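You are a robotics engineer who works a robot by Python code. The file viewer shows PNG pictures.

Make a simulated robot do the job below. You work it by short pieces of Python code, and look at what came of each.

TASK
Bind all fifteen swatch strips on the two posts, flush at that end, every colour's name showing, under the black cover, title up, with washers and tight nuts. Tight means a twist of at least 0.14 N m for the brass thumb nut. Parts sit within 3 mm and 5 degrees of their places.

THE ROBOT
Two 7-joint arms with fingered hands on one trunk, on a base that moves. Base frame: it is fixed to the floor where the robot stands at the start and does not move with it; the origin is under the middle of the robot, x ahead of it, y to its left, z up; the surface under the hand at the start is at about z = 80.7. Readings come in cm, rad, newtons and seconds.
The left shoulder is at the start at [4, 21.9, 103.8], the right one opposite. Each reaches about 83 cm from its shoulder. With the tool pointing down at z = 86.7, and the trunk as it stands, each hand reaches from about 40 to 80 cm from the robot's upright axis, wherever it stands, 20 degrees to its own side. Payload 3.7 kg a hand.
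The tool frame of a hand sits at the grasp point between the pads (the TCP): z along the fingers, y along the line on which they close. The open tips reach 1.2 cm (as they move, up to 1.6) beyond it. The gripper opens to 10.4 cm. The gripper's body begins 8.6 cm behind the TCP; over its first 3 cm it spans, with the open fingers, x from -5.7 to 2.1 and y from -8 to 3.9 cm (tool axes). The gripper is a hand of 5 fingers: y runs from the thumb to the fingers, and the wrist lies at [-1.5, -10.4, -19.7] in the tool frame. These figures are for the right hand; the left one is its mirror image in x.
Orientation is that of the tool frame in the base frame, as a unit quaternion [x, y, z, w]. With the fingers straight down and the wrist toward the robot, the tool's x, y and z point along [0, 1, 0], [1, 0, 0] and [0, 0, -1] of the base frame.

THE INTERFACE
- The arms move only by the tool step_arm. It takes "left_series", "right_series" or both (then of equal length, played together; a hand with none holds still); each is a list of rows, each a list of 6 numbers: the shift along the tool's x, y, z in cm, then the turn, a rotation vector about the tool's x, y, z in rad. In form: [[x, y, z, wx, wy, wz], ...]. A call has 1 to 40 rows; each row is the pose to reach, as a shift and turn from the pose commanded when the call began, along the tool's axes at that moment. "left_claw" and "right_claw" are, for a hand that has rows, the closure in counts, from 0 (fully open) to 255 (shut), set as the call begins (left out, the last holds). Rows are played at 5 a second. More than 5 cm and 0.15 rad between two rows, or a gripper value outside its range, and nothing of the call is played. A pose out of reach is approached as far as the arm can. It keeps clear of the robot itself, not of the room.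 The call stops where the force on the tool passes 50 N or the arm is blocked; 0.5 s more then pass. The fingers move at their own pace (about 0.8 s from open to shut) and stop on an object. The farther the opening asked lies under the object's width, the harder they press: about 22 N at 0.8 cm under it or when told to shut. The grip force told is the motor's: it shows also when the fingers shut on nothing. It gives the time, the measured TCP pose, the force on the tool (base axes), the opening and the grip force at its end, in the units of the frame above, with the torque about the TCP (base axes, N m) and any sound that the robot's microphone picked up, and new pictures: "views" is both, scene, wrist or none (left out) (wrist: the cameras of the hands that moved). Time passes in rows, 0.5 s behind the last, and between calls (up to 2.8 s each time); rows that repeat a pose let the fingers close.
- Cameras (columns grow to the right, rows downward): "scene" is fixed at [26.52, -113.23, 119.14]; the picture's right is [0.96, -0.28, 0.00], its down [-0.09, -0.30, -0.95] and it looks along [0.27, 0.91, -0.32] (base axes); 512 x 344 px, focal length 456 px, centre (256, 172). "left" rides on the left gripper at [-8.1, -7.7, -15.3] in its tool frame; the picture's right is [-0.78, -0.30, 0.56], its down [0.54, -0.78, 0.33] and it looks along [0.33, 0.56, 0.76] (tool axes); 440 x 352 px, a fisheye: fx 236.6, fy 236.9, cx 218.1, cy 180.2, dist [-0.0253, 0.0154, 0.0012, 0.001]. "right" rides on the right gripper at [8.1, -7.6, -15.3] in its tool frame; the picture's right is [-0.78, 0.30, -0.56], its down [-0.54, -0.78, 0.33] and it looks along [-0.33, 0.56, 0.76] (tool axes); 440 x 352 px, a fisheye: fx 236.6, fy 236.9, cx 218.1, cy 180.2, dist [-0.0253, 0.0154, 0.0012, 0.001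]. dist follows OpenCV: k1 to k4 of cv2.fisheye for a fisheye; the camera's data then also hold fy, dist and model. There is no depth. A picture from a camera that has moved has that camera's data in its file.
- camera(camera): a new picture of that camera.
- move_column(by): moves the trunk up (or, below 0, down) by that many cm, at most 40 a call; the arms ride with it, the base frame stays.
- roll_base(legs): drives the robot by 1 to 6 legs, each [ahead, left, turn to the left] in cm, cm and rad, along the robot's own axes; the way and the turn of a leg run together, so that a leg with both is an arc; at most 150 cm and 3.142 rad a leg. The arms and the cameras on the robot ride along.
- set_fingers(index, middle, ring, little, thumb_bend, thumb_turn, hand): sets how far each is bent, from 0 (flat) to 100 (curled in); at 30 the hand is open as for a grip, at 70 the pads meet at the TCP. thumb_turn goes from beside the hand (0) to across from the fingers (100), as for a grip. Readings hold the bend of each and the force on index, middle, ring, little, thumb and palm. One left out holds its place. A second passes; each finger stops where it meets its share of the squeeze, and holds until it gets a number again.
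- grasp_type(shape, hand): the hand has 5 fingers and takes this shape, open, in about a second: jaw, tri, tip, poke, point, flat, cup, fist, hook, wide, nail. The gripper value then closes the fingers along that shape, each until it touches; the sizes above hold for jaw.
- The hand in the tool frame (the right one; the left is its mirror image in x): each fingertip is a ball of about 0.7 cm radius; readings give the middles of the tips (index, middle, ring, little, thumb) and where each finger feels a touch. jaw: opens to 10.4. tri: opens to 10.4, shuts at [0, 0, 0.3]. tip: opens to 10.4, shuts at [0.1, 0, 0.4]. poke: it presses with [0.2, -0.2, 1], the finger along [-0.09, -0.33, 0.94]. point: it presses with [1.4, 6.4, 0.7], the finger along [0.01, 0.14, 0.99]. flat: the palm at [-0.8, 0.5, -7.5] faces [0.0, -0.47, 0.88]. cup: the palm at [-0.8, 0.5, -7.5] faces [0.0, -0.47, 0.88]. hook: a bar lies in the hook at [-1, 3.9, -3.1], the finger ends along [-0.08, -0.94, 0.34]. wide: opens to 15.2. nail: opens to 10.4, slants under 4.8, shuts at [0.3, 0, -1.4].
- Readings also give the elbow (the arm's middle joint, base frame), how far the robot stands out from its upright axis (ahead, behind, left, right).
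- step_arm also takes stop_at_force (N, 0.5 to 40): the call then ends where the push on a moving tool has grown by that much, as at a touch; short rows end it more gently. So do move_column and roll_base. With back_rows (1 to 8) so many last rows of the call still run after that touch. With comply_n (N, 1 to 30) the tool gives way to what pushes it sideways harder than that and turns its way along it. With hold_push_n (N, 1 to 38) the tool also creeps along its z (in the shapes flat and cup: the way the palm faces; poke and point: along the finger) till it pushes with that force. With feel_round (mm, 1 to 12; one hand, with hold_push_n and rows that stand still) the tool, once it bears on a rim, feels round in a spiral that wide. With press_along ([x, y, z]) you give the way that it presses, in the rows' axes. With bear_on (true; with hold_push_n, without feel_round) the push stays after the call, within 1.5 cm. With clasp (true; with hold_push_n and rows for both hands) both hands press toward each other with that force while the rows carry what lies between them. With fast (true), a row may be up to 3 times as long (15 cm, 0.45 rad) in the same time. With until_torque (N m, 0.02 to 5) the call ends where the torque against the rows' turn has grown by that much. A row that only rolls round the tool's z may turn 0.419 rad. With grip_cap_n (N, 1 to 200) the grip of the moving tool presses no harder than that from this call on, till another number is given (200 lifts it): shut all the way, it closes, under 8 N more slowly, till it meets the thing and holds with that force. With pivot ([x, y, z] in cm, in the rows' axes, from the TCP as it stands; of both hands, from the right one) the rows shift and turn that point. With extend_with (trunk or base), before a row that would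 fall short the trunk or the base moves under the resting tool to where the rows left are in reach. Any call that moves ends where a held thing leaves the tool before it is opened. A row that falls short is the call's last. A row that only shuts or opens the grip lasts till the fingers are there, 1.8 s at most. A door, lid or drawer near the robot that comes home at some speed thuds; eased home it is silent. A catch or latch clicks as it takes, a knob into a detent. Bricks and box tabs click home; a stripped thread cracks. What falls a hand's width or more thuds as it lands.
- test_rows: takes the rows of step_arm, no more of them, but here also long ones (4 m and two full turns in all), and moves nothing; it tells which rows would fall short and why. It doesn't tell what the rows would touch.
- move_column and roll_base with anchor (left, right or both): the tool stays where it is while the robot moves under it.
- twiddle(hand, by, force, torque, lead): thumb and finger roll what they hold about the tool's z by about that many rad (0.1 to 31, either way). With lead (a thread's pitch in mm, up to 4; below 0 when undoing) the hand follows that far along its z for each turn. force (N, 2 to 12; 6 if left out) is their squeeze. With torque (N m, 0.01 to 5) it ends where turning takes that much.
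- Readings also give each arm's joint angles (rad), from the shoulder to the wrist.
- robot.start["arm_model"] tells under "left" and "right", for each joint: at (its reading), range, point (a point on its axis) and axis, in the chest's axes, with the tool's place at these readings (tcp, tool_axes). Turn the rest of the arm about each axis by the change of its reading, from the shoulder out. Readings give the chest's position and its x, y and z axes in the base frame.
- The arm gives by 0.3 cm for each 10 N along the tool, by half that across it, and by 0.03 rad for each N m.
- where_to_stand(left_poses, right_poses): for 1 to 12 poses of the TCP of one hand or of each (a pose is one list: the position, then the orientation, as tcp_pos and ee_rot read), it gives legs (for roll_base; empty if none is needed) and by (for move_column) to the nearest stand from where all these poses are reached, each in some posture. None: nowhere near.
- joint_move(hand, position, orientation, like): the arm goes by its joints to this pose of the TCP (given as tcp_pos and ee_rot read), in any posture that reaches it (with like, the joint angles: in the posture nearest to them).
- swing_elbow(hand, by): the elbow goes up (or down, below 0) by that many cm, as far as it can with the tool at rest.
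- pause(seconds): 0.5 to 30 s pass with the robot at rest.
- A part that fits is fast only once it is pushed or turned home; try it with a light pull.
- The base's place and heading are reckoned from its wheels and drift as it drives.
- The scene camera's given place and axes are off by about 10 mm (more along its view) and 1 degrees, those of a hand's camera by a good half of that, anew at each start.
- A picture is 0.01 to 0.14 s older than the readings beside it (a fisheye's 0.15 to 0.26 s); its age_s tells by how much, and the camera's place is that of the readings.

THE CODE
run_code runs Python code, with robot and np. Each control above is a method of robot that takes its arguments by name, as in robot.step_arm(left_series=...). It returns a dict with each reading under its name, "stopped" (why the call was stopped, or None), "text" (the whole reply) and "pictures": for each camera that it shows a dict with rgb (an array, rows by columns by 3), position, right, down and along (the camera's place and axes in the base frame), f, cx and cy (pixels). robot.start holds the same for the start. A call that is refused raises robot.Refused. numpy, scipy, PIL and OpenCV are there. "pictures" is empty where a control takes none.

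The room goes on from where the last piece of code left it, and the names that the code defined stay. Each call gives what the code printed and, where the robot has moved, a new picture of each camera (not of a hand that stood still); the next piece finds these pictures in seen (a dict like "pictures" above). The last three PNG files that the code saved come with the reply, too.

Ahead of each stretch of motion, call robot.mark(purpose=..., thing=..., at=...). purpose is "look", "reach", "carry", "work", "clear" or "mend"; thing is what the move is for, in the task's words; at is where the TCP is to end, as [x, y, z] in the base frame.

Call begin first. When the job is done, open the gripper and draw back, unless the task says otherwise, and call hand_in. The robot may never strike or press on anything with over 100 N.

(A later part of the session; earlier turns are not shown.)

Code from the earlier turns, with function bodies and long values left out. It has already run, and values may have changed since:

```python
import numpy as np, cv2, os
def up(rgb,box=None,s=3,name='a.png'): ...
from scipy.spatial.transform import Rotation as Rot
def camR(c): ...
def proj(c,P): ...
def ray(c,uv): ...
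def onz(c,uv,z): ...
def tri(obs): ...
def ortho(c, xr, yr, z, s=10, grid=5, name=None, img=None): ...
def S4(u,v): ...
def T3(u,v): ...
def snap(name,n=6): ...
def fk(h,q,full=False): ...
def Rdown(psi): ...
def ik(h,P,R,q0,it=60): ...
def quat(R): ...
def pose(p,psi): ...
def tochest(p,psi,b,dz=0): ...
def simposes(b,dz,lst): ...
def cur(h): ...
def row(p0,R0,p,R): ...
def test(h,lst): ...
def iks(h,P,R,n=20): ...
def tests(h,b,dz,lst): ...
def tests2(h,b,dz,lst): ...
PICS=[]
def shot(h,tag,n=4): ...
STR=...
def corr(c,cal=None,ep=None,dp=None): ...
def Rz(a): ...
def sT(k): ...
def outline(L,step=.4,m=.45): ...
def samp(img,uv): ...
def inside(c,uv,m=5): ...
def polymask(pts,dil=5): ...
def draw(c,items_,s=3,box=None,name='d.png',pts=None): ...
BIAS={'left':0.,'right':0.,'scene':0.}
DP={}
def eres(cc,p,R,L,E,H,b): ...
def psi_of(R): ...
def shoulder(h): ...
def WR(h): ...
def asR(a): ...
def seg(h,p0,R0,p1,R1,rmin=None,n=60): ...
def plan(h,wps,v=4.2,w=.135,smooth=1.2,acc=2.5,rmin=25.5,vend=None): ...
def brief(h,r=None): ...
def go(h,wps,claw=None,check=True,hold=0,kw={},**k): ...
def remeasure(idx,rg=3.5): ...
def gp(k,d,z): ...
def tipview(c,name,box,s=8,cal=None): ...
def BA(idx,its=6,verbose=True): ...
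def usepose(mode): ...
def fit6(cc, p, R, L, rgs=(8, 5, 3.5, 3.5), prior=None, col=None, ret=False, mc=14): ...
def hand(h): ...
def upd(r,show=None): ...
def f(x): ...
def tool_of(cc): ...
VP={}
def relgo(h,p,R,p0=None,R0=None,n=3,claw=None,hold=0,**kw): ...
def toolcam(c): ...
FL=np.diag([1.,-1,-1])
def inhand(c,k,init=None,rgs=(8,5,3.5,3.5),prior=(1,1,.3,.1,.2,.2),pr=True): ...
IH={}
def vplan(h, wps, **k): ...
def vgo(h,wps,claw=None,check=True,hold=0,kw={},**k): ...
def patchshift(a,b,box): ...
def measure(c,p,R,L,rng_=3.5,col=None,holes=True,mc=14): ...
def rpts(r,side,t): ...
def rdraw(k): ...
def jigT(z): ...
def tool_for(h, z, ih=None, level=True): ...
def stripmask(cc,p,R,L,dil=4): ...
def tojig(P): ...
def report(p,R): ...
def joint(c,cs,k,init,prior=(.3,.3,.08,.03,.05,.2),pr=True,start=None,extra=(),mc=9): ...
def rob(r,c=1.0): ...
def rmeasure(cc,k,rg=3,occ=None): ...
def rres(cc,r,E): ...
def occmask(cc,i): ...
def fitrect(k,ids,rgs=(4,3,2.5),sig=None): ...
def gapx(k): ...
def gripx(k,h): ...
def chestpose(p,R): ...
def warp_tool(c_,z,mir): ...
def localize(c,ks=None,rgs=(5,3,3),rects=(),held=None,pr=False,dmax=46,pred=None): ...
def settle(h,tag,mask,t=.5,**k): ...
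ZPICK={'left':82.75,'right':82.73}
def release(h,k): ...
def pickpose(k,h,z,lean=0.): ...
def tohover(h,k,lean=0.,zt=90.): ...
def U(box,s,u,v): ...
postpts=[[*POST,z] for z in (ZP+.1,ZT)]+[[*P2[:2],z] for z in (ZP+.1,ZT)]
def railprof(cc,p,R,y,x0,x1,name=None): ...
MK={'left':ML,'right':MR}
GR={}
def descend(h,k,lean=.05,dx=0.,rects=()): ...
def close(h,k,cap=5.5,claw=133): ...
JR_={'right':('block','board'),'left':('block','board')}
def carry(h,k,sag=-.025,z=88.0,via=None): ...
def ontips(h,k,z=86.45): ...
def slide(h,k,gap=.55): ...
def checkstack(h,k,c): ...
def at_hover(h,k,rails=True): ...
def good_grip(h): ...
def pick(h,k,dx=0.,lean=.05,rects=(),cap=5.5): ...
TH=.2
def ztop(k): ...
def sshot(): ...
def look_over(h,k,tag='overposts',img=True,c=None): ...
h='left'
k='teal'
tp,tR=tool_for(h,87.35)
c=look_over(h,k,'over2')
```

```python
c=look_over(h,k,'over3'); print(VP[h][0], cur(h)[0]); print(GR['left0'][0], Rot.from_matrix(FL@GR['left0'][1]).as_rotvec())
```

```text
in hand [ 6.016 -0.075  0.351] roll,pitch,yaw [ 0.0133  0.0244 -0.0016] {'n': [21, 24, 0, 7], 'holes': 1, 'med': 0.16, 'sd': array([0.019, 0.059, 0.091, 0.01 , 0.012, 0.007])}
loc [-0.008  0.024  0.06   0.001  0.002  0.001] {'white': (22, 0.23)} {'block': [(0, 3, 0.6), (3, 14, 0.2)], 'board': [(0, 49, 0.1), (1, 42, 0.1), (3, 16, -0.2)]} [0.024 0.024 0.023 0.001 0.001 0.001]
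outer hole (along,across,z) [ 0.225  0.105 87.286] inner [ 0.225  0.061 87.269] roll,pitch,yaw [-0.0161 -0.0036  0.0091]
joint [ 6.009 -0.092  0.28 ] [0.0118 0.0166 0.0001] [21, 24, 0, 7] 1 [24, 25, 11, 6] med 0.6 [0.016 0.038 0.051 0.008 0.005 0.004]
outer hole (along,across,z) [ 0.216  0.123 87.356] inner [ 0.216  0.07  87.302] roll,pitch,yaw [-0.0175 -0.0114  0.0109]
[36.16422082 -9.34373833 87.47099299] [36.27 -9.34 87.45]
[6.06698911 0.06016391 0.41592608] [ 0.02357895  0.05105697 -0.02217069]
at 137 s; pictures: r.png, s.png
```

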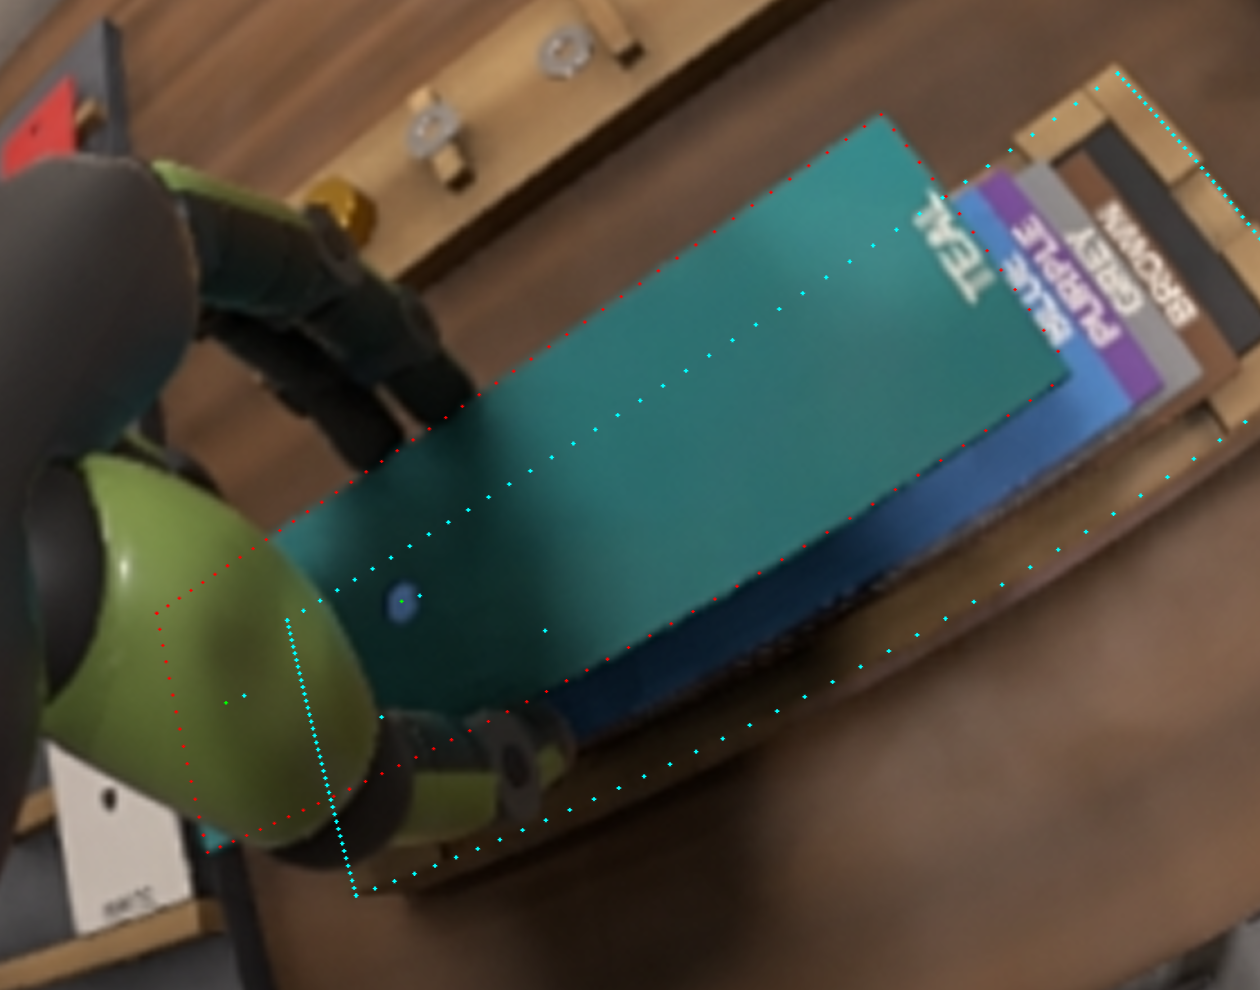

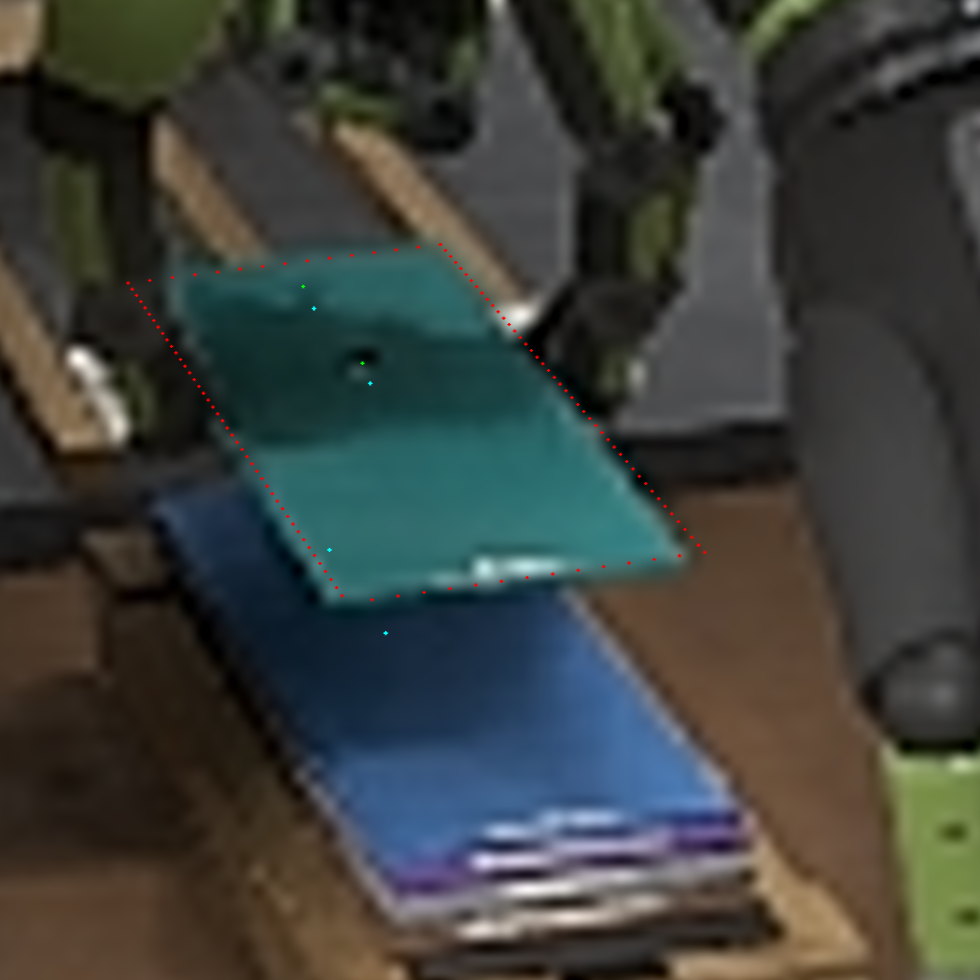

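```python
pt,Rt=VP[h]; cs=c['cs']
draw(corr(cs),[(pt+Rt@IH[h][0],Rt@IH[h][1],STR[k][3]),(*jigT(ztop('blue')+TH),STR['blue'][3])],s=14,box=(145,140,215,215),name='s.png',pts=postpts)
print(BIAS, STR['teal'],STR['blue'])
E2,H2=measure(corr(cs),pt+Rt@IH[h][0],Rt@IH[h][1],STR[k][3],3.5,holes=False,mc=9)
r_=eres(corr(cs),pt+Rt@IH[h][0],Rt@IH[h][1],STR[k][3],E2,H2,BIAS['scene'])
for j in range(4): print(j,np.round(r_[:len(E2)][E2[:,0]==j],1))
```

```text
{'left': np.float64(0.18109843344504264), 'right': np.float64(0.23037706176310377), 'scene': np.float64(0.2773013423074666)} [np.float64(43.95449275772225), np.float64(18.744334157078868), np.float64(0.09074557775284214), np.float64(17.963547002381063)] [np.float64(74.35947508916676), np.float64(-31.21836931369383), np.float64(0.09508286507633922), np.float64(18.82389367816847)]
0 [ 2.5  2.8  2.7  1.3  1.1 -0.6  0.5  0.4 -0.3 -0.4 -0.8 -1.3 -1.1 -1.  -1.4 -1.3 -1.4 -1.4 -1.6 -1.5 -1.8]
1 [ 1.4 -2.8 -2.2 -2.5 -0.7  0.6  0.   0.9  1.1  0.8  1.   1.7  2.3  2.3  2.1  1.7  1.8  2.2  2.4]
2 [-2.6 -0.3 -0.  -0.  -0.3 -0.   0.7 -2.7 -2. ]
3 [-0.4 -0.7 -0.6 -1.4  1.   1. ]
at 137 s; pictures: s.png
```

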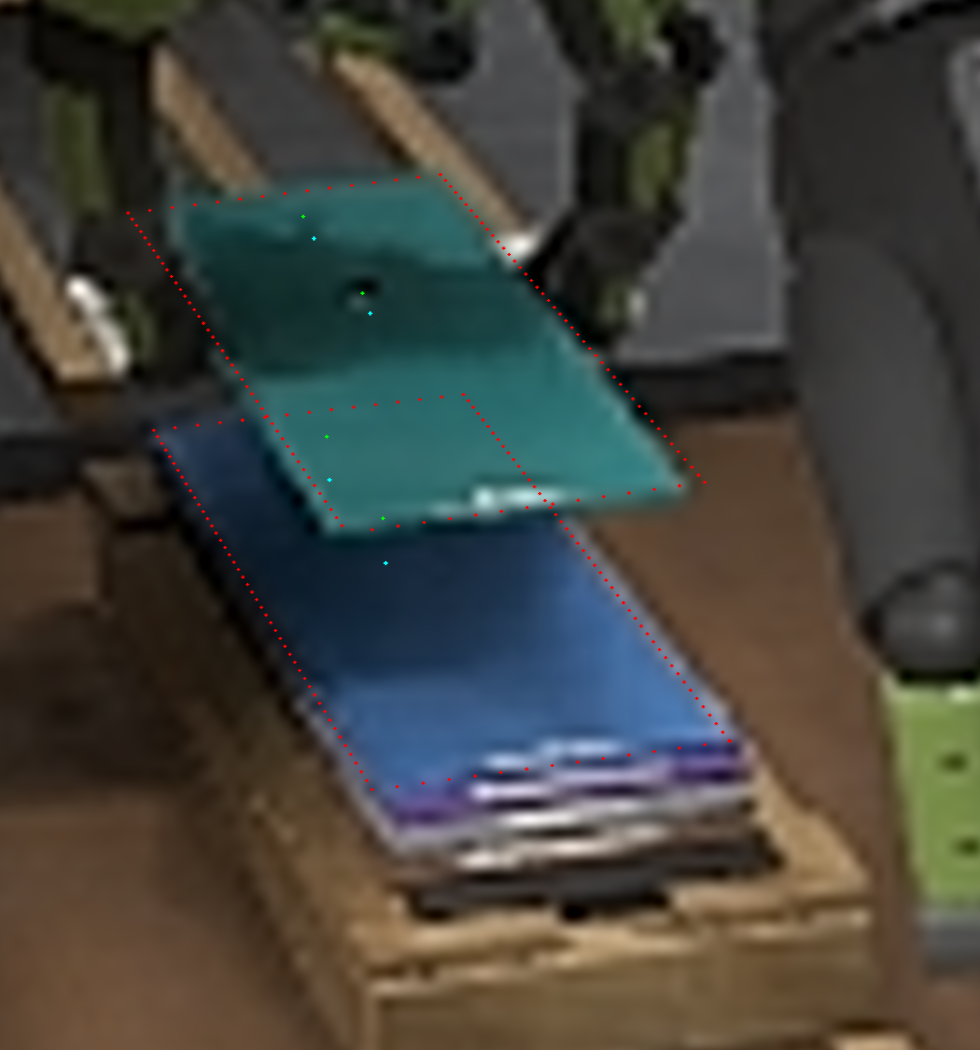

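```python
c=shot('left','over4',n=10); c['mask']=MK[h]['grip']; cc,_=localize(c,rects=JR_[h],held=k,pr=True,pred=VP[h])
pt,Rt=tool_of(cc)
up(c['rgb'],(195,220,225,246),30,'z.png')
print(proj(cc,np.array(postpts)), proj(cc,pt+Rt@(IH[h][0]-IH[h][1][:,0]*4.8)))
draw(cc,[(*jigT(ztop('blue')+TH),STR['blue'][3])],s=4.5,box=(160,100,440,320),name='r.png',pts=postpts)
```

```text
loc [-0.008  0.02   0.06   0.001  0.002  0.001] {'white': (23, 0.25)} {'block': [(0, 3, 0.6), (3, 14, 0.1)], 'board': [(0, 49, 0.1), (1, 42, 0.1), (3, 16, -0.1)]} [0.023 0.024 0.023 0.001 0.001 0.001]
[[204.28115644 258.85536588]
 [173.76526224 254.09148529]
 [240.61384437 239.64179465]
 [212.73112287 231.87880226]] [208.82797666 233.09162759]
at 137 s; pictures: z.png, r.png
```

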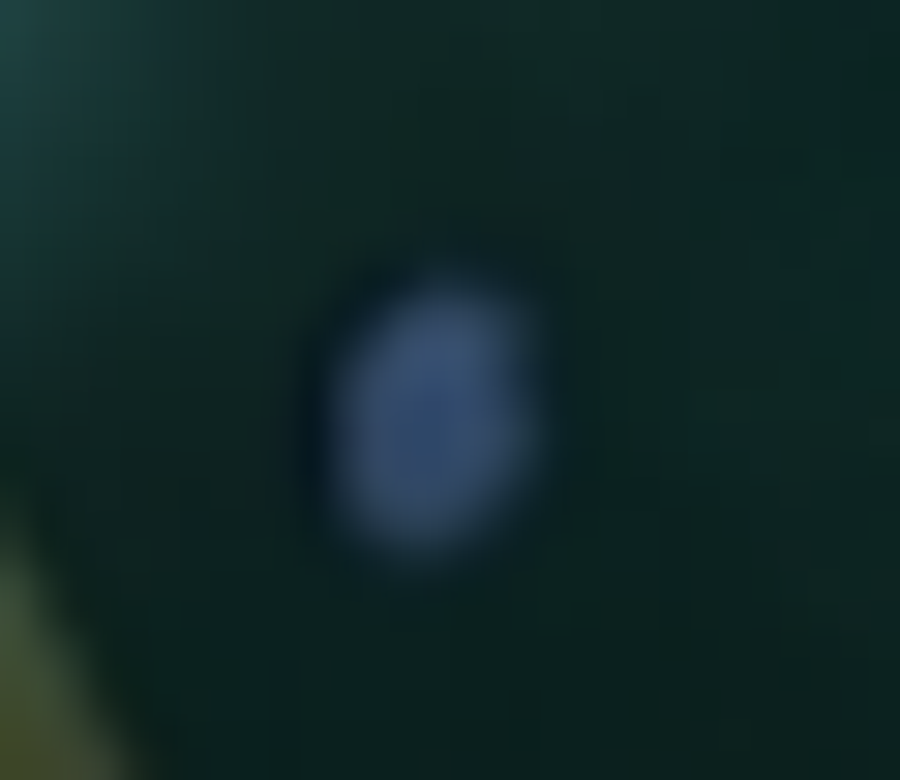

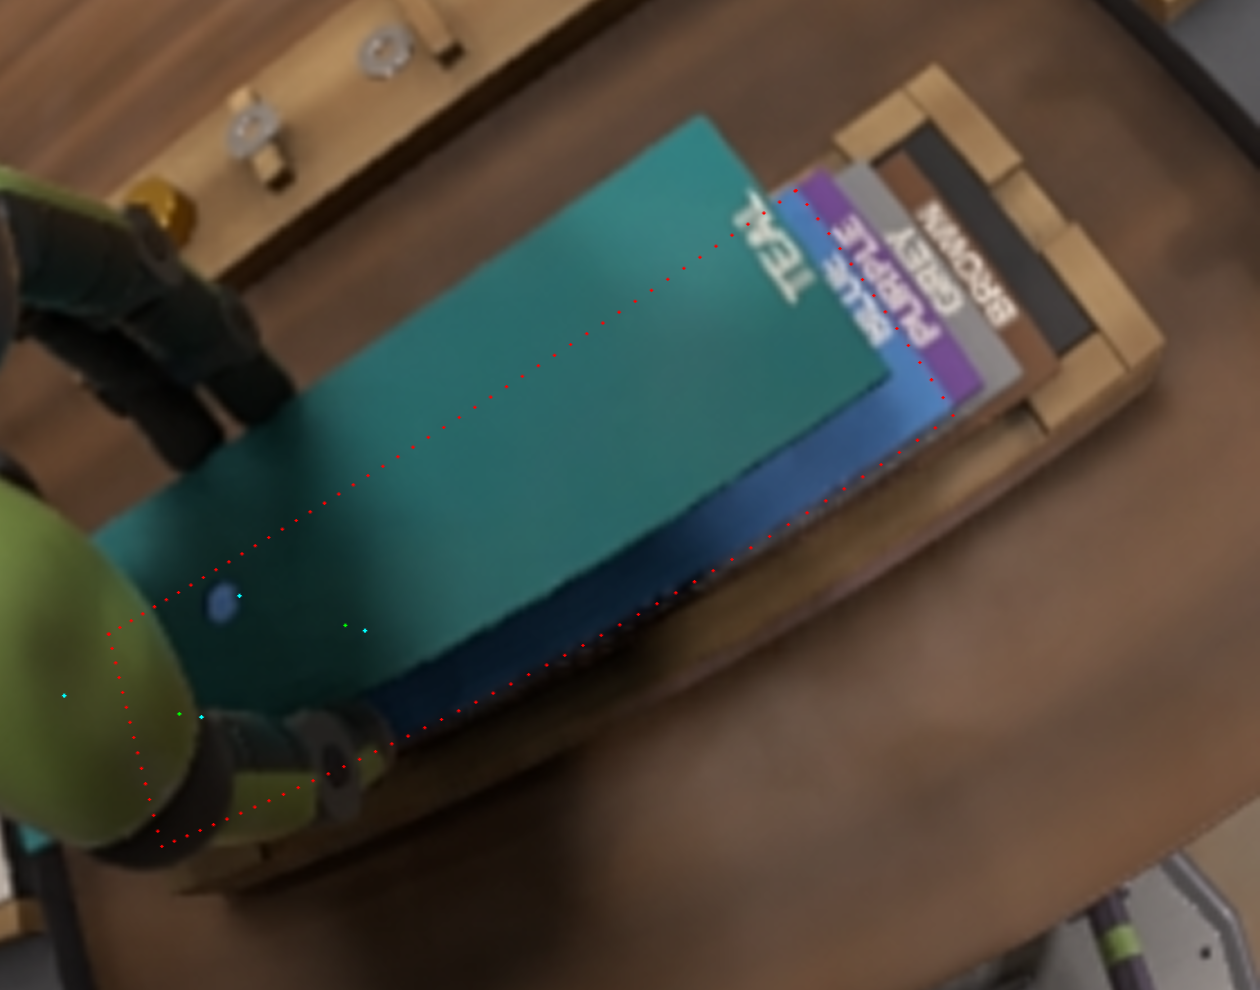

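```python
cs=snap('scene',10); cs['h']='scene'; cs['cx']+=.22; sc=corr(cs)
from PIL import Image
ims=[]
for ch in range(3):
    c2=dict(sc); g=np.clip(sc['rgb'][...,ch].astype(float)*1.6,0,255); c2['rgb']=np.stack([g]*3,-1)
    draw(c2,[(pt+Rt@IH[h][0],Rt@IH[h][1],STR[k][3])],s=11,box=(150,148,202,184),name='t.png',pts=postpts); ims.append(np.array(Image.open('t.png').convert('RGB')))
draw(sc,[(pt+Rt@IH[h][0],Rt@IH[h][1],STR[k][3])],s=11,box=(150,148,202,184),name='t.png',pts=postpts); ims.append(np.array(Image.open('t.png').convert('RGB')))
Image.fromarray(np.vstack([np.hstack(ims[:2]),np.hstack(ims[2:])])).save('t.png')
```

```text
Traceback (most recent call last):
  File "code79", line 6, in <module>
    draw(c2,[(pt+Rt@IH[h][0],Rt@IH[h][1],STR[k][3])],s=11,box=(150,148,202,184),name='t.png',pts=postpts); ims.append(np.array(Image.open('t.png').convert('RGB')))
    ~~~~^^^^^^^^^^^^^^^^^^^^^^^^^^^^^^^^^^^^^^^^^^^^^^^^^^^^^^^^^^^^^^^^^^^^^^^^^^^^^^^^^^^^^^^^^^^^^^^^^
  File "code11", line 81, in draw
    Image.fromarray(im).save(name)
    ~~~~~~~~~~~~~~~^^^^
TypeError: Cannot handle this data type: (1, 1, 3), <f8
at 137 s; pictures: none, as the robot has not moved
```

```python
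ims=[]
for ch in range(3):
    c2=dict(sc); g=np.clip(sc['rgb'][...,ch].astype(float)*1.6,0,255); c2['rgb']=np.stack([g]*3,-1).astype(np.uint8)
    draw(c2,[(pt+Rt@IH[h][0],Rt@IH[h][1],STR[k][3])],s=11,box=(150,148,202,184),name='t.png',pts=postpts); ims.append(np.array(Image.open('t.png').convert('RGB')))
draw(sc,[(pt+Rt@IH[h][0],Rt@IH[h][1],STR[k][3])],s=11,box=(150,148,202,184),name='t.png',pts=postpts); ims.append(np.array(Image.open('t.png').convert('RGB')))
Image.fromarray(np.vstack([np.hstack(ims[:2]),np.hstack(ims[2:])])).save('t.png')
```

```text
at 137 s; pictures: t.png
```

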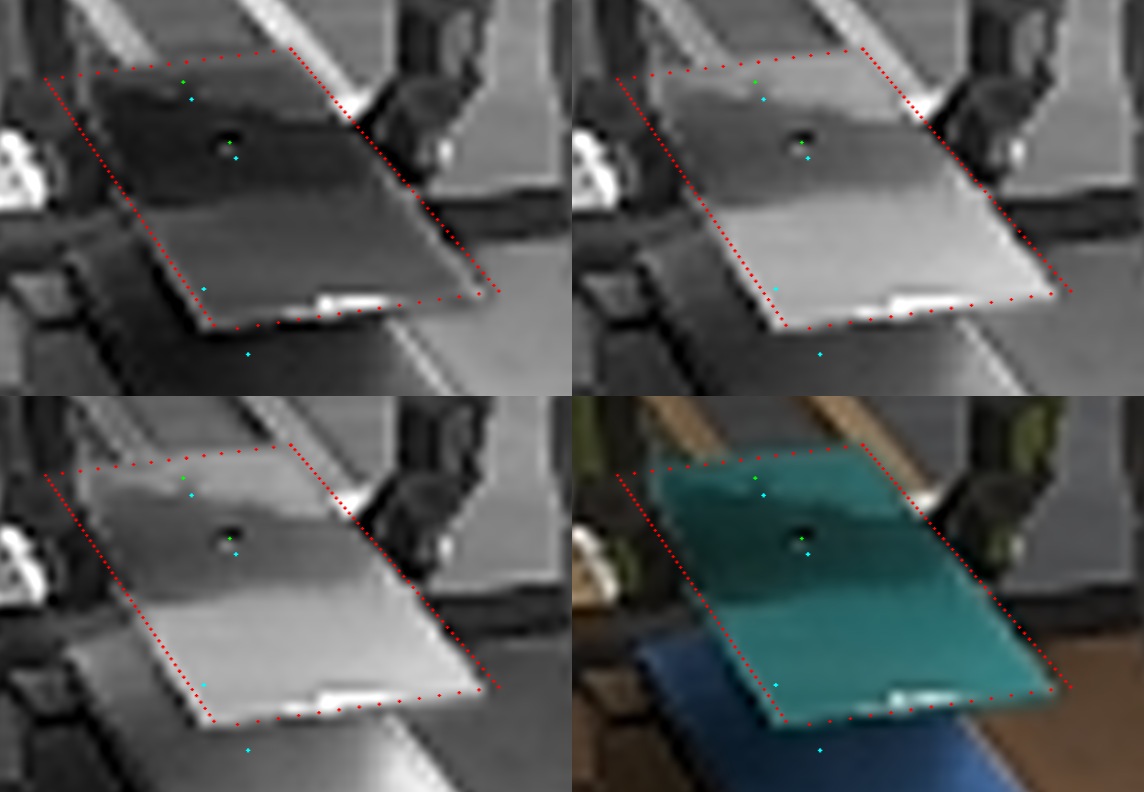

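```python
for c_ in PICS[-22:]:
    if c_['h']!='scene' and c_['i'] in DP:
        p_,R_=tool_of(corr(c_,dp=DP[c_['i']])); print(c_['i'],c_['h'],c_['tag'],np.round(c_['tcp'],2),np.round(p_,2),round(psi_of(R_),4),np.round(R_[:2,2],3))
```

```text
41 right released grey [ 36.49 -10.88  83.86] [ 36.4  -10.75  83.55] 0.0673 [ 0.007 -0.07 ]
42 right hover purple [ 68.93 -40.92  86.28] [ 68.75 -41.02  86.  ] -1.5465 [-0.    -0.014]
43 right down purple [ 69.1  -40.6   82.89] [ 69.06 -40.62  82.66] -1.5514 [ 0.054 -0.014]
45 right overposts purple [36.16 -9.97 88.18] [36.13 -9.88 88.01] 0.0562 [0.014 0.03 ]
46 right ontips purple [36.46 -9.98 86.99] [36.32 -9.95 86.64] 0.0636 [ 0.031 -0.003]
47 right released purple [ 36.59 -10.05  83.89] [ 36.5  -10.02  83.6 ] 0.0639 [ 0.028 -0.004]
48 right hover blue [ 67.97 -31.84  86.21] [ 67.93 -31.79  86.01] -1.4762 [ 0.05  -0.012]
49 right down blue [ 67.88 -32.02  82.86] [ 67.77 -32.    82.81] -1.4758 [ 0.051 -0.013]
51 right overposts blue [ 36.41 -10.05  88.07] [36.16 -9.95 87.79] 0.1025 [0.014 0.007]
52 right ontips blue [ 36.58 -10.43  86.54] [ 36.37 -10.31  86.42] 0.108 [0.021 0.037]
53 right released blue [ 36.57 -10.22  83.94] [ 36.35 -10.15  83.73] 0.1161 [0.005 0.048]
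54 right hover green [ 43.94 -43.46  86.16] [ 43.75 -43.49  86.1 ] -1.4753 [ 0.048 -0.011]
55 left hover teal [38.06 18.28 87.  ] [38.03 18.31 86.95] -1.4778 [ 0.002 -0.002]
56 left down teal [38.04 18.04 82.84] [37.9  18.21 82.77] -1.4783 [ 0.052 -0.01 ]
58 left overposts teal [36.14 -9.78 88.07] [36.14 -9.79 88.01] 0.1151 [0.02  0.034]
59 left over2 teal [36.27 -9.34 87.45] [36.15 -9.34 87.47] 0.106 [0.027 0.03 ]
60 left over3 teal [36.27 -9.34 87.45] [36.16 -9.34 87.47] 0.1065 [0.026 0.031]
61 left over4 [36.27 -9.34 87.45] [36.16 -9.35 87.47] 0.1067 [0.026 0.031]
at 137 s; pictures: none, as the robot has not moved
```

```python
VP[h]=(pt,Rt); tp,tR=tool_for(h,87.3); print(np.round(tp-pt,3),np.round(Rot.from_matrix(Rt.T@tR).as_rotvec(),4))
tp[1]+=.04
relgo(h,tp,tR,n=2,hold=2); hand(h)
c=look_over(h,k,'over5'); up(c['rgb'],(195,220,225,246),20,'z.png')
```

```text
[ 0.08  -0.205  0.01 ] [ 0.0174 -0.0117  0.0113]
{'tcp_pos': [36.35, -9.51, 87.45], 'force': [-0.8, 0.1, 0.0], 'finger_gap': 5.15, 'grasp_force': 5.2, 'bend': [50.0, 50.0, 100.0, 100.0, 50.0, 100.0], 'finger forces': [3.1, 2.4, 0.1, 0.1, 5.3, 0.0], 'fingertips': [[-0.91, 3.31, 0.39], [0.95, 3.28, 0.45], [2.48, -0.38, -6.46], [3.65, -0.59, -6.88], [0.05, -3.38, 0.26]], 'touch': [[-0.92, 2.68, 0.38], [0.92, 2.71, 0.41], None, None, [0.01, -2.79, 0.33]]}
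in hand [6.056 0.006 0.186] roll,pitch,yaw [ 0.0312  0.0051 -0.0222] {'n': [21, 24, 0, 7], 'holes': 1, 'med': 0.11, 'sd': array([0.022, 0.053, 0.089, 0.009, 0.011, 0.006])}
loc [-0.094  0.019  0.077  0.006  0.002 -0.   ] {'white': (19, 0.19)} {'block': [(3, 14, 0.1)], 'board': [(0, 48, 0.1), (1, 41, 0.2), (3, 16, -0.1)]} [0.025 0.024 0.023 0.001 0.001 0.001]
outer hole (along,across,z) [ 0.059 -0.078 87.385] inner [ 0.06   0.045 87.335] roll,pitch,yaw [ 0.0187 -0.0107 -0.0257]
joint [6.095 0.097 0.285] [ 0.054   0.0277 -0.0359] [21, 24, 0, 6] 1 [31, 17, 11, 6] med 0.55 [0.017 0.034 0.052 0.007 0.004 0.003]
outer hole (along,across,z) [ 0.099 -0.17  87.288] inner [ 0.103  0.018 87.348] roll,pitch,yaw [ 0.0416  0.0118 -0.0394]
at 138 s; pictures: scene, r.png, s.png, z.png
```

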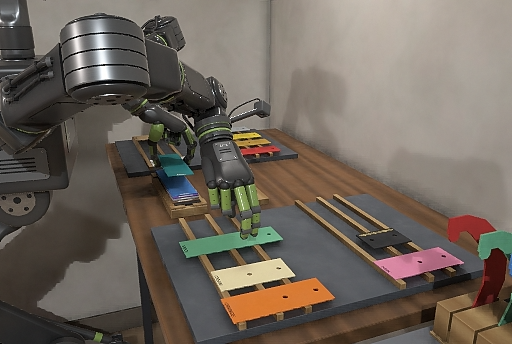

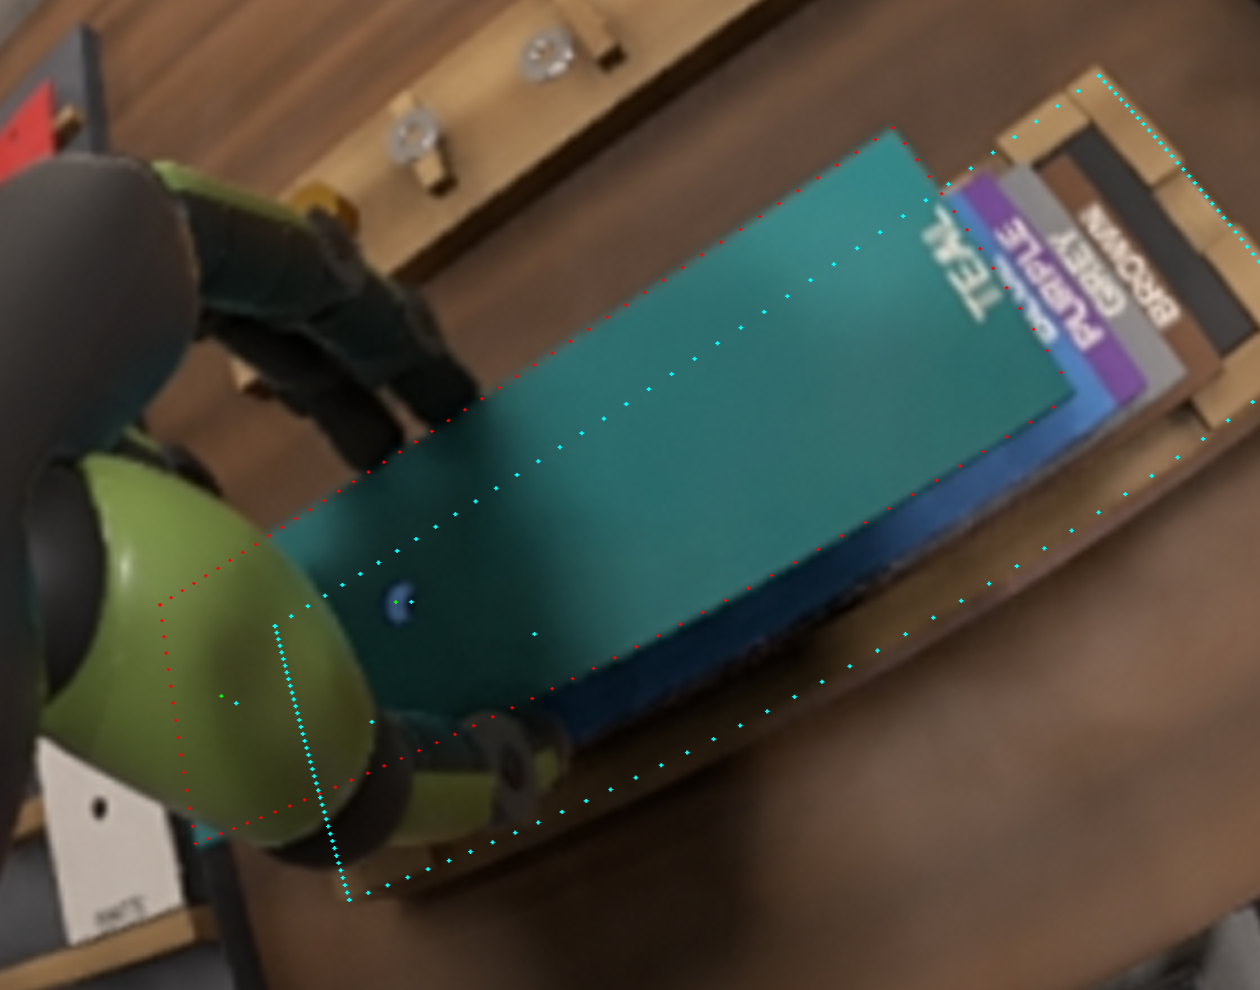

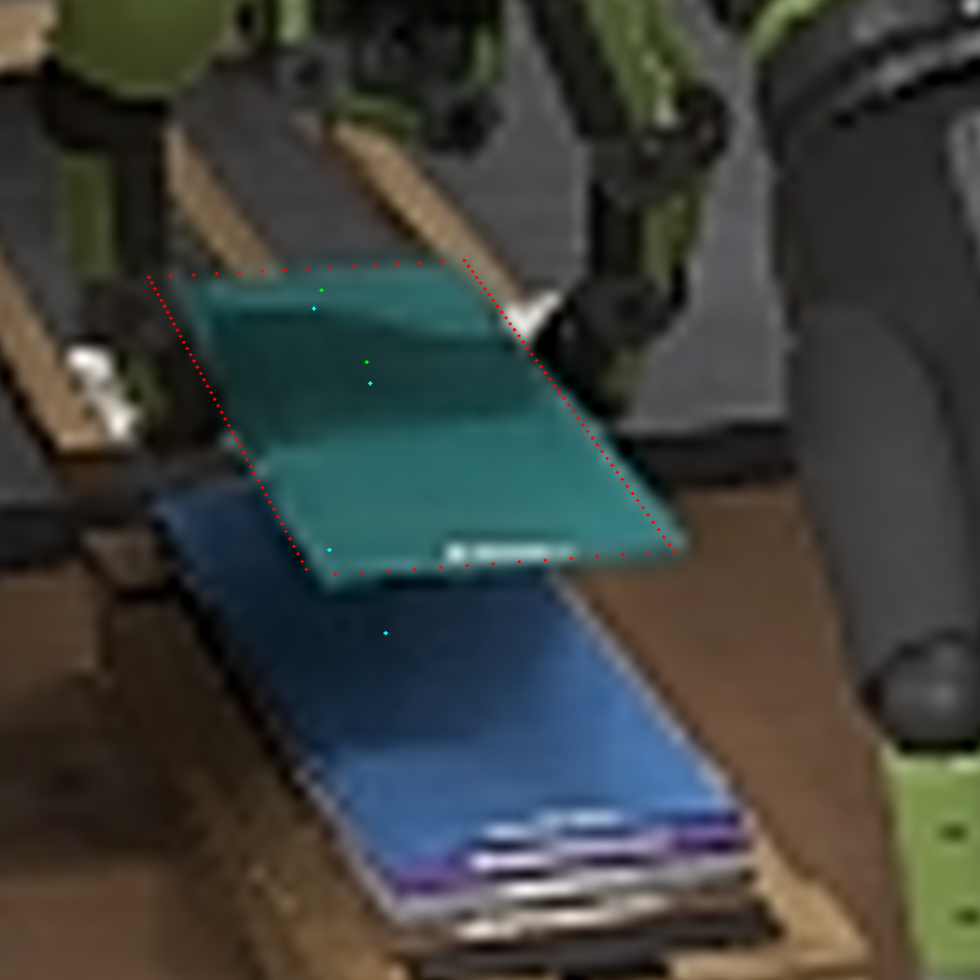

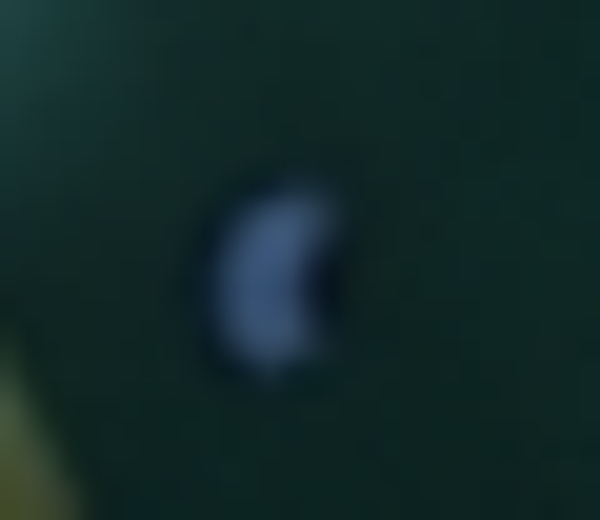

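```python
IH[h]=(np.array([6.04,-.03,.27]),FL.T@Rot.from_rotvec([.022,.015,-.012]).as_matrix())
pt,Rt=VP[h]; report(pt+Rt@IH[h][0],Rt@IH[h][1])
c=ontips(h,k,z=86.5)
```

```text
outer hole (along,across,z) [ 0.044 -0.043 87.3  ] inner [ 0.045  0.032 87.297] roll,pitch,yaw [ 0.0094 -0.0007 -0.0157]
left t 139.4 p [36.56 -9.72 86.87] psi 0.1103 tilt [ 0.01  -0.019] F [-0.6, 0.2, -0.5] gap 5.17 grip 5.6 q [ 1.92  0.14 -1.7   2.33  1.27 -1.72  2.28] chest z 103.71
{'tcp_pos': [36.56, -9.72, 86.87], 'force': [-0.6, 0.2, -0.5], 'finger_gap': 5.17, 'grasp_force': 5.6, 'bend': [50.0, 50.0, 100.0, 100.0, 50.0, 100.0], 'finger forces': [2.9, 2.1, 0.0, 0.0, 4.9, 0.1], 'fingertips': [[-0.91, 3.31, 0.39], [0.95, 3.28, 0.45], [2.48, -0.38, -6.46], [3.65, -0.59, -6.88], [0.05, -3.38, 0.26]], 'touch': [[-0.86, 2.73, 0.32], [0.91, 2.85, 0.46], None, None, [0.04, -2.74, 0.24]]}
in hand [ 6.042 -0.08   0.195] roll,pitch,yaw [ 0.0454  0.0402 -0.0153] {'n': [20, 23, 0, 4], 'holes': 1, 'med': 0.15, 'sd': array([0.027, 0.07 , 0.112, 0.009, 0.013, 0.008])}
loc [-0.17  -0.046  0.016  0.002  0.002  0.001] {'white': (15, 0.39)} {'block': [(3, 14, 0.1)], 'board': [(0, 49, 0.0), (1, 41, 0.0), (3, 16, -0.0)]} [0.022 0.022 0.022 0.001 0.001 0.001]
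outer hole (along,across,z) [-0.065  0.033 86.539] inner [-0.063  0.03  86.681] roll,pitch,yaw [0.0245 0.0297 0.0001]
joint [ 6.035 -0.042  0.312] [ 0.0355  0.0418 -0.0145] [21, 23, 0, 4] 1 [22, 27, 6, 6] med 0.23 [0.021 0.038 0.06  0.007 0.005 0.004]
outer hole (along,across,z) [-0.069 -0.008 86.423] inner [-0.067 -0.014 86.572] roll,pitch,yaw [0.0146 0.0312 0.0009]
at 139 s; pictures: scene, left, r.png, s.png
```

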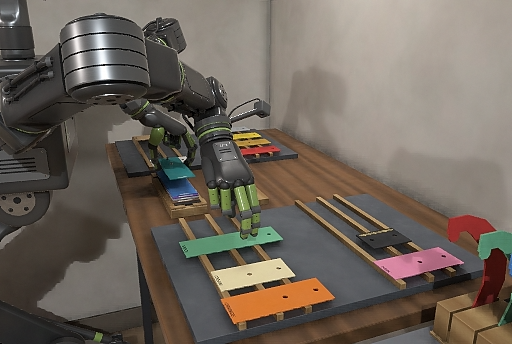

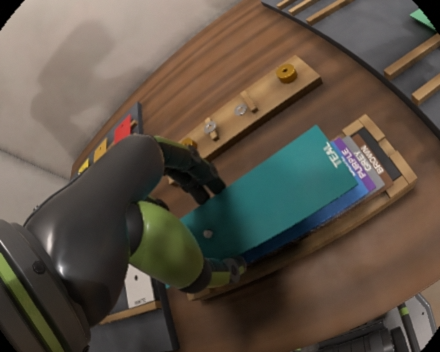

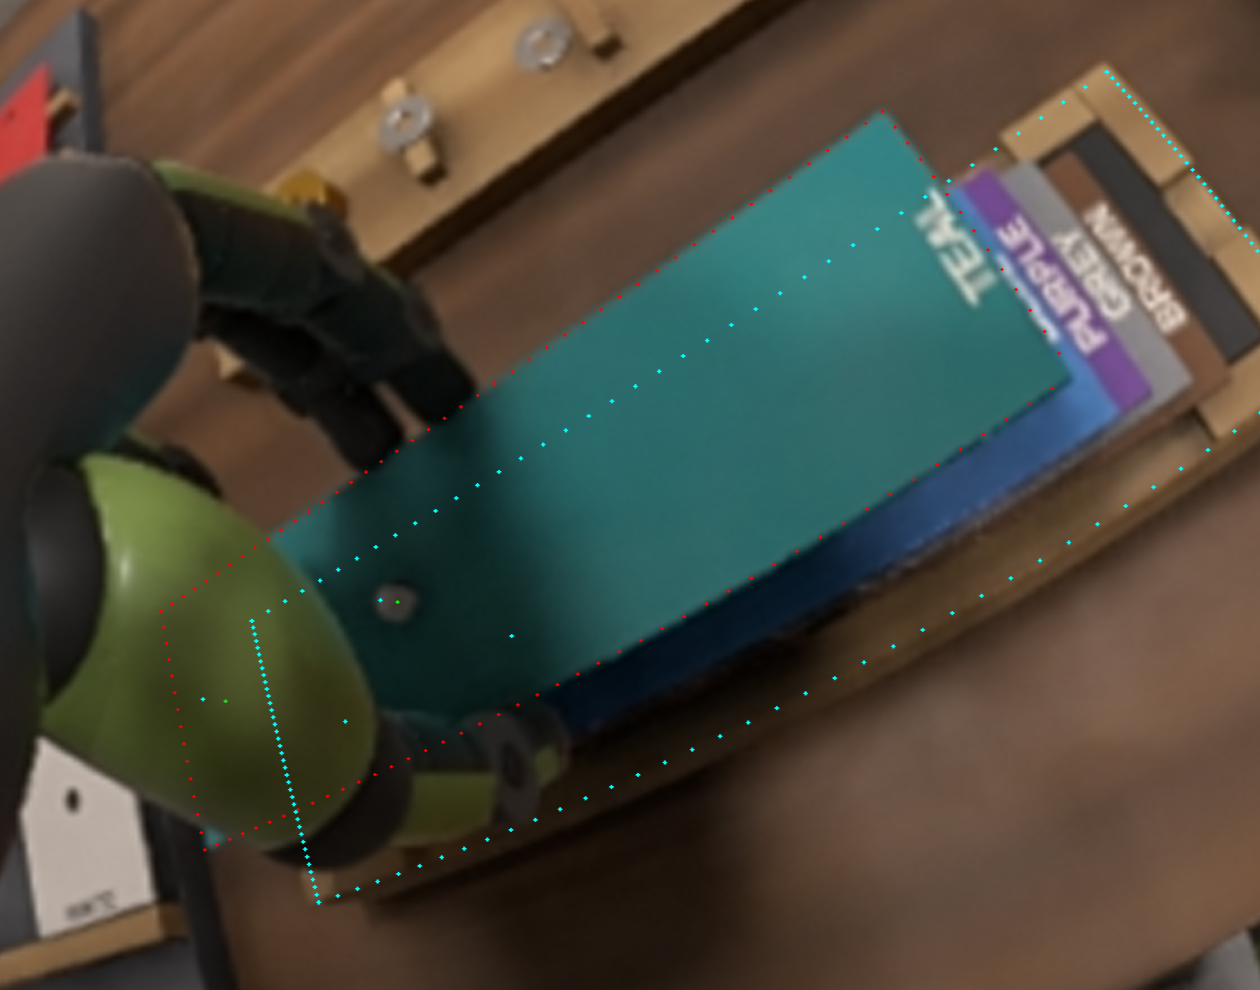

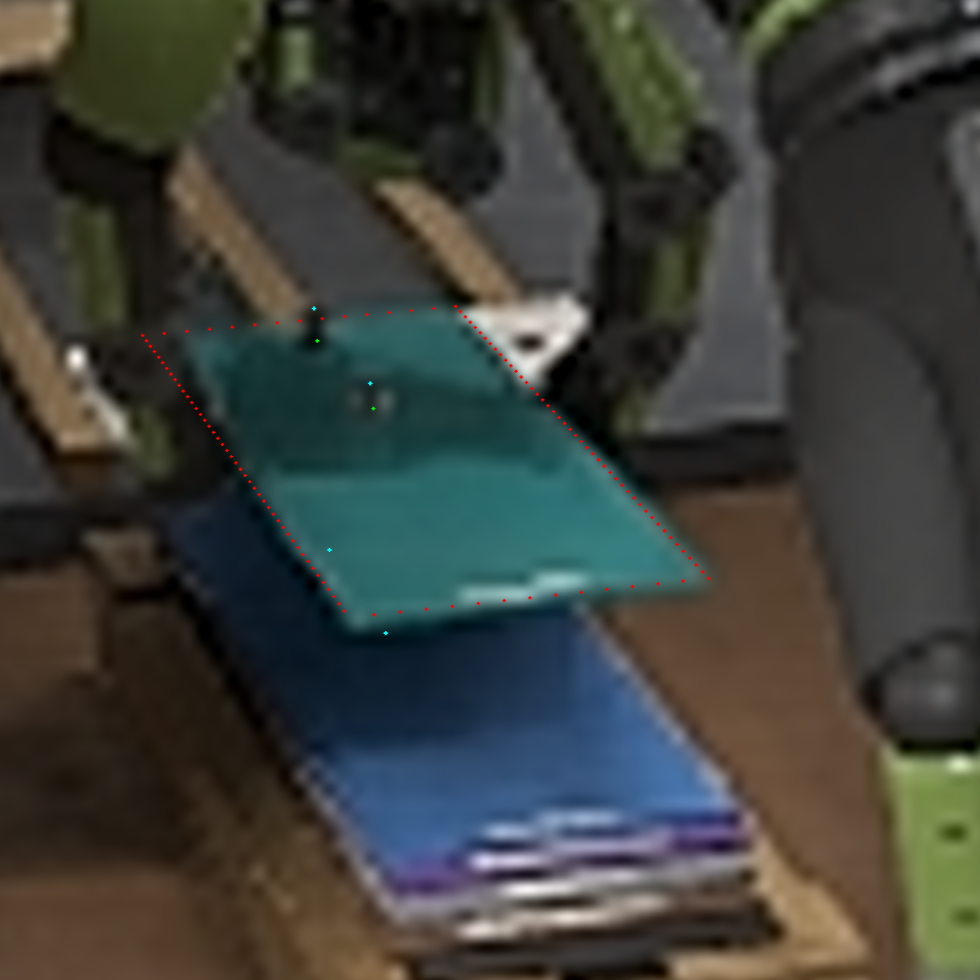

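```python
slide(h,k); c=release(h,k); checkstack(h,k,c)
```

```text
left t 141.3 p [36.42 -9.64 84.12] psi 0.1082 tilt [ 0.046 -0.033] F [-0.3, -1.2, 0.2] gap 5.17 grip 5.3 q [ 1.88  0.09 -1.78  2.33  1.2  -1.74  2.33] chest z 103.71
{'tcp_pos': [36.42, -9.64, 84.12], 'force': [-0.3, -1.2, 0.2], 'finger_gap': 5.17, 'grasp_force': 5.3, 'bend': [50.0, 50.0, 100.0, 100.0, 50.0, 100.0], 'finger forces': [3.0, 2.0, 0.0, 0.0, 5.1, 0.0], 'fingertips': [[-0.91, 3.31, 0.39], [0.95, 3.28, 0.45], [2.59, -0.46, -6.48], [3.65, -0.59, -6.88], [0.05, -3.38, 0.26]], 'touch': [[-0.85, 2.71, 0.36], [0.94, 2.78, 0.35], None, None, [0.03, -2.85, 0.28]]}
outer hole (along,across,z) [-0.096 -0.127 83.291] inner [-0.096 -0.147 83.31 ] roll,pitch,yaw [-0.0134  0.0039  0.0041]
expected z 83.53 {'n': [22, 25, 0, 7], 'holes': 1, 'med': 0.16, 'sd': array([0.048, 0.02 , 0.073, 0.009, 0.009, 0.005])}
at 143 s; pictures: scene, left, s.png, r.png
```

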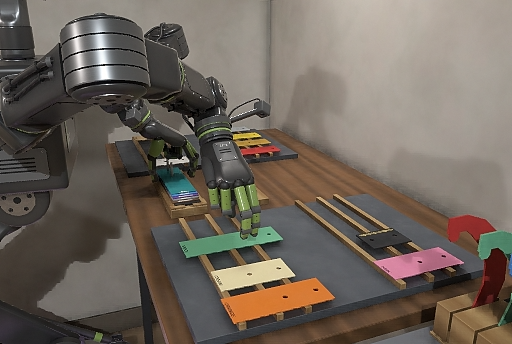

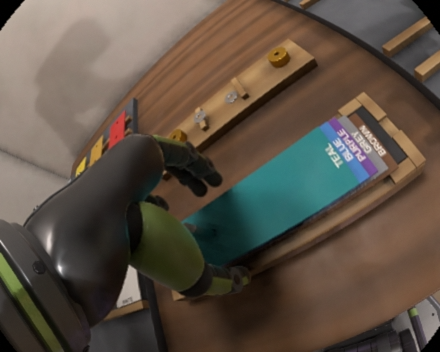

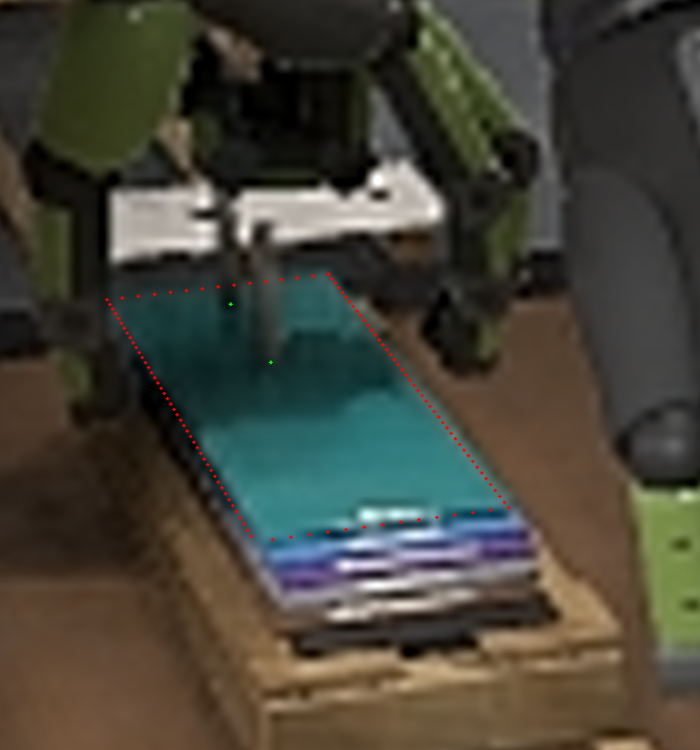

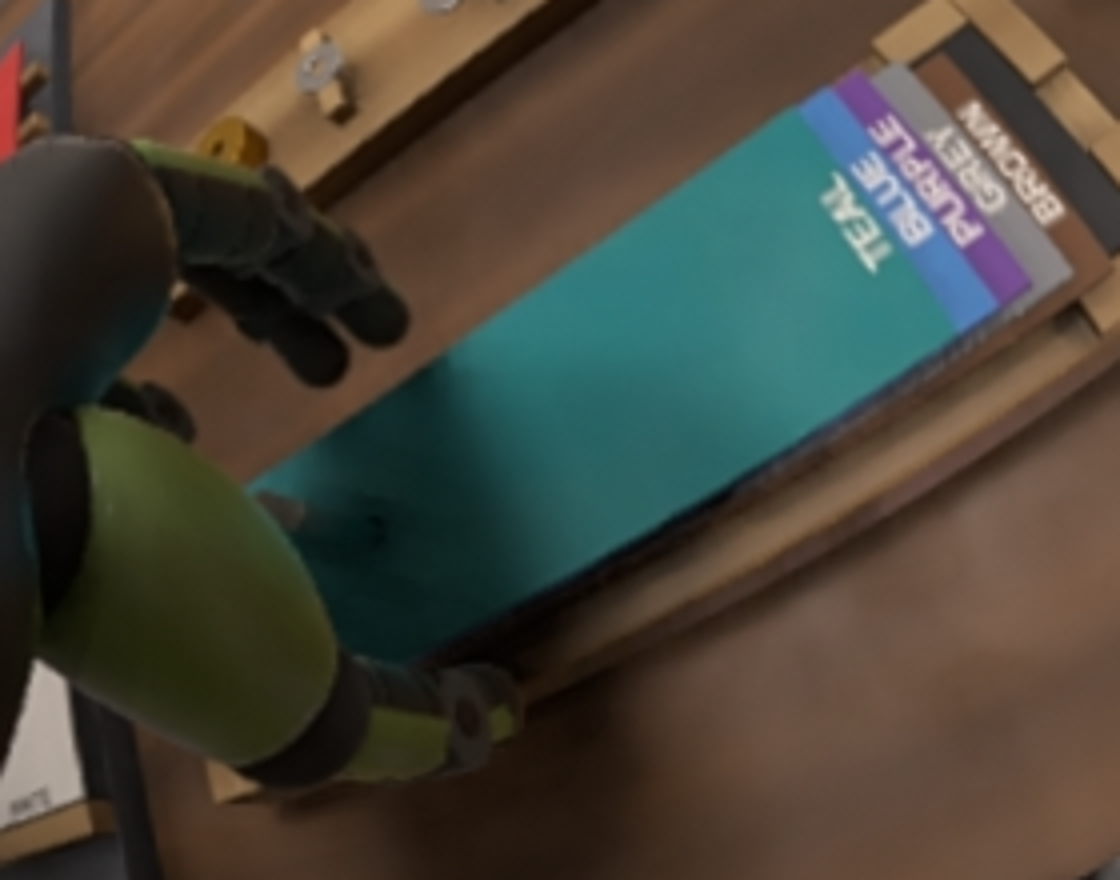

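```python
tohover('left','yellow',lean=.05)
c,cc=at_hover('left','yellow'); import shutil; shutil.copy('h.png','hl.png')
c,cc=at_hover('right','green')
```

```text
left t 147.5 p [62.16 28.53 86.21] psi -1.4832 tilt [-0.01  -0.056] F [-0.4, 0.2, -0.5] gap 6.89 grip 0.0 q [ 1.59  0.8  -1.53  0.7   2.2  -1.57 -1.59] chest z 103.85
loc [ 0.063 -0.016  0.062 -0.003 -0.    -0.001] {'yellow': (66, 0.2), 'gold': (50, 0.27), 'red': (66, 0.21), 'silver': (38, 0.31), 'white': (18, 0.36)} {} [0.01  0.007 0.016 0.001 0.001 0.001]
yellow moved [0.006 0.021 0.   ] 0.0024 {'n': [23, 35, 0, 7], 'holes': 1, 'med': 0.15, 'sd': array([0.014, 0.017, 0.005, 0.001, 0.001, 0.002])}
model rails [-12.77  -7.63  -3.54] gap edges -7.13 -4.04 com -6.69
seen (array([-7.99, -3.81]), array([-8.31, -7.03, -4.29, -2.89]))
loc [-0.066 -0.005 -0.019  0.003  0.001  0.   ] {'green': (59, 0.17), 'orange': (68, 0.15), 'pink': (69, 0.39), 'cream': (36, 0.35)} {} [0.01  0.013 0.032 0.001 0.001 0.001]
green moved [-0.005 -0.004  0.001] -0.0006 {'n': [17, 29, 12, 0], 'holes': 2, 'med': 0.12, 'sd': array([0.011, 0.011, 0.005, 0.001, 0.001, 0.002])}
model rails [-13.06  -7.81  -3.55] gap edges -7.31 -4.05 com -7.12
seen (array([-8.25, -6.87, -6.35, -6.13, -4.07, -2.83, -2.45]), array([-7.29, -3.73, -3.11]))
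at 147 s; pictures: scene, left, hl.png, h.png
```

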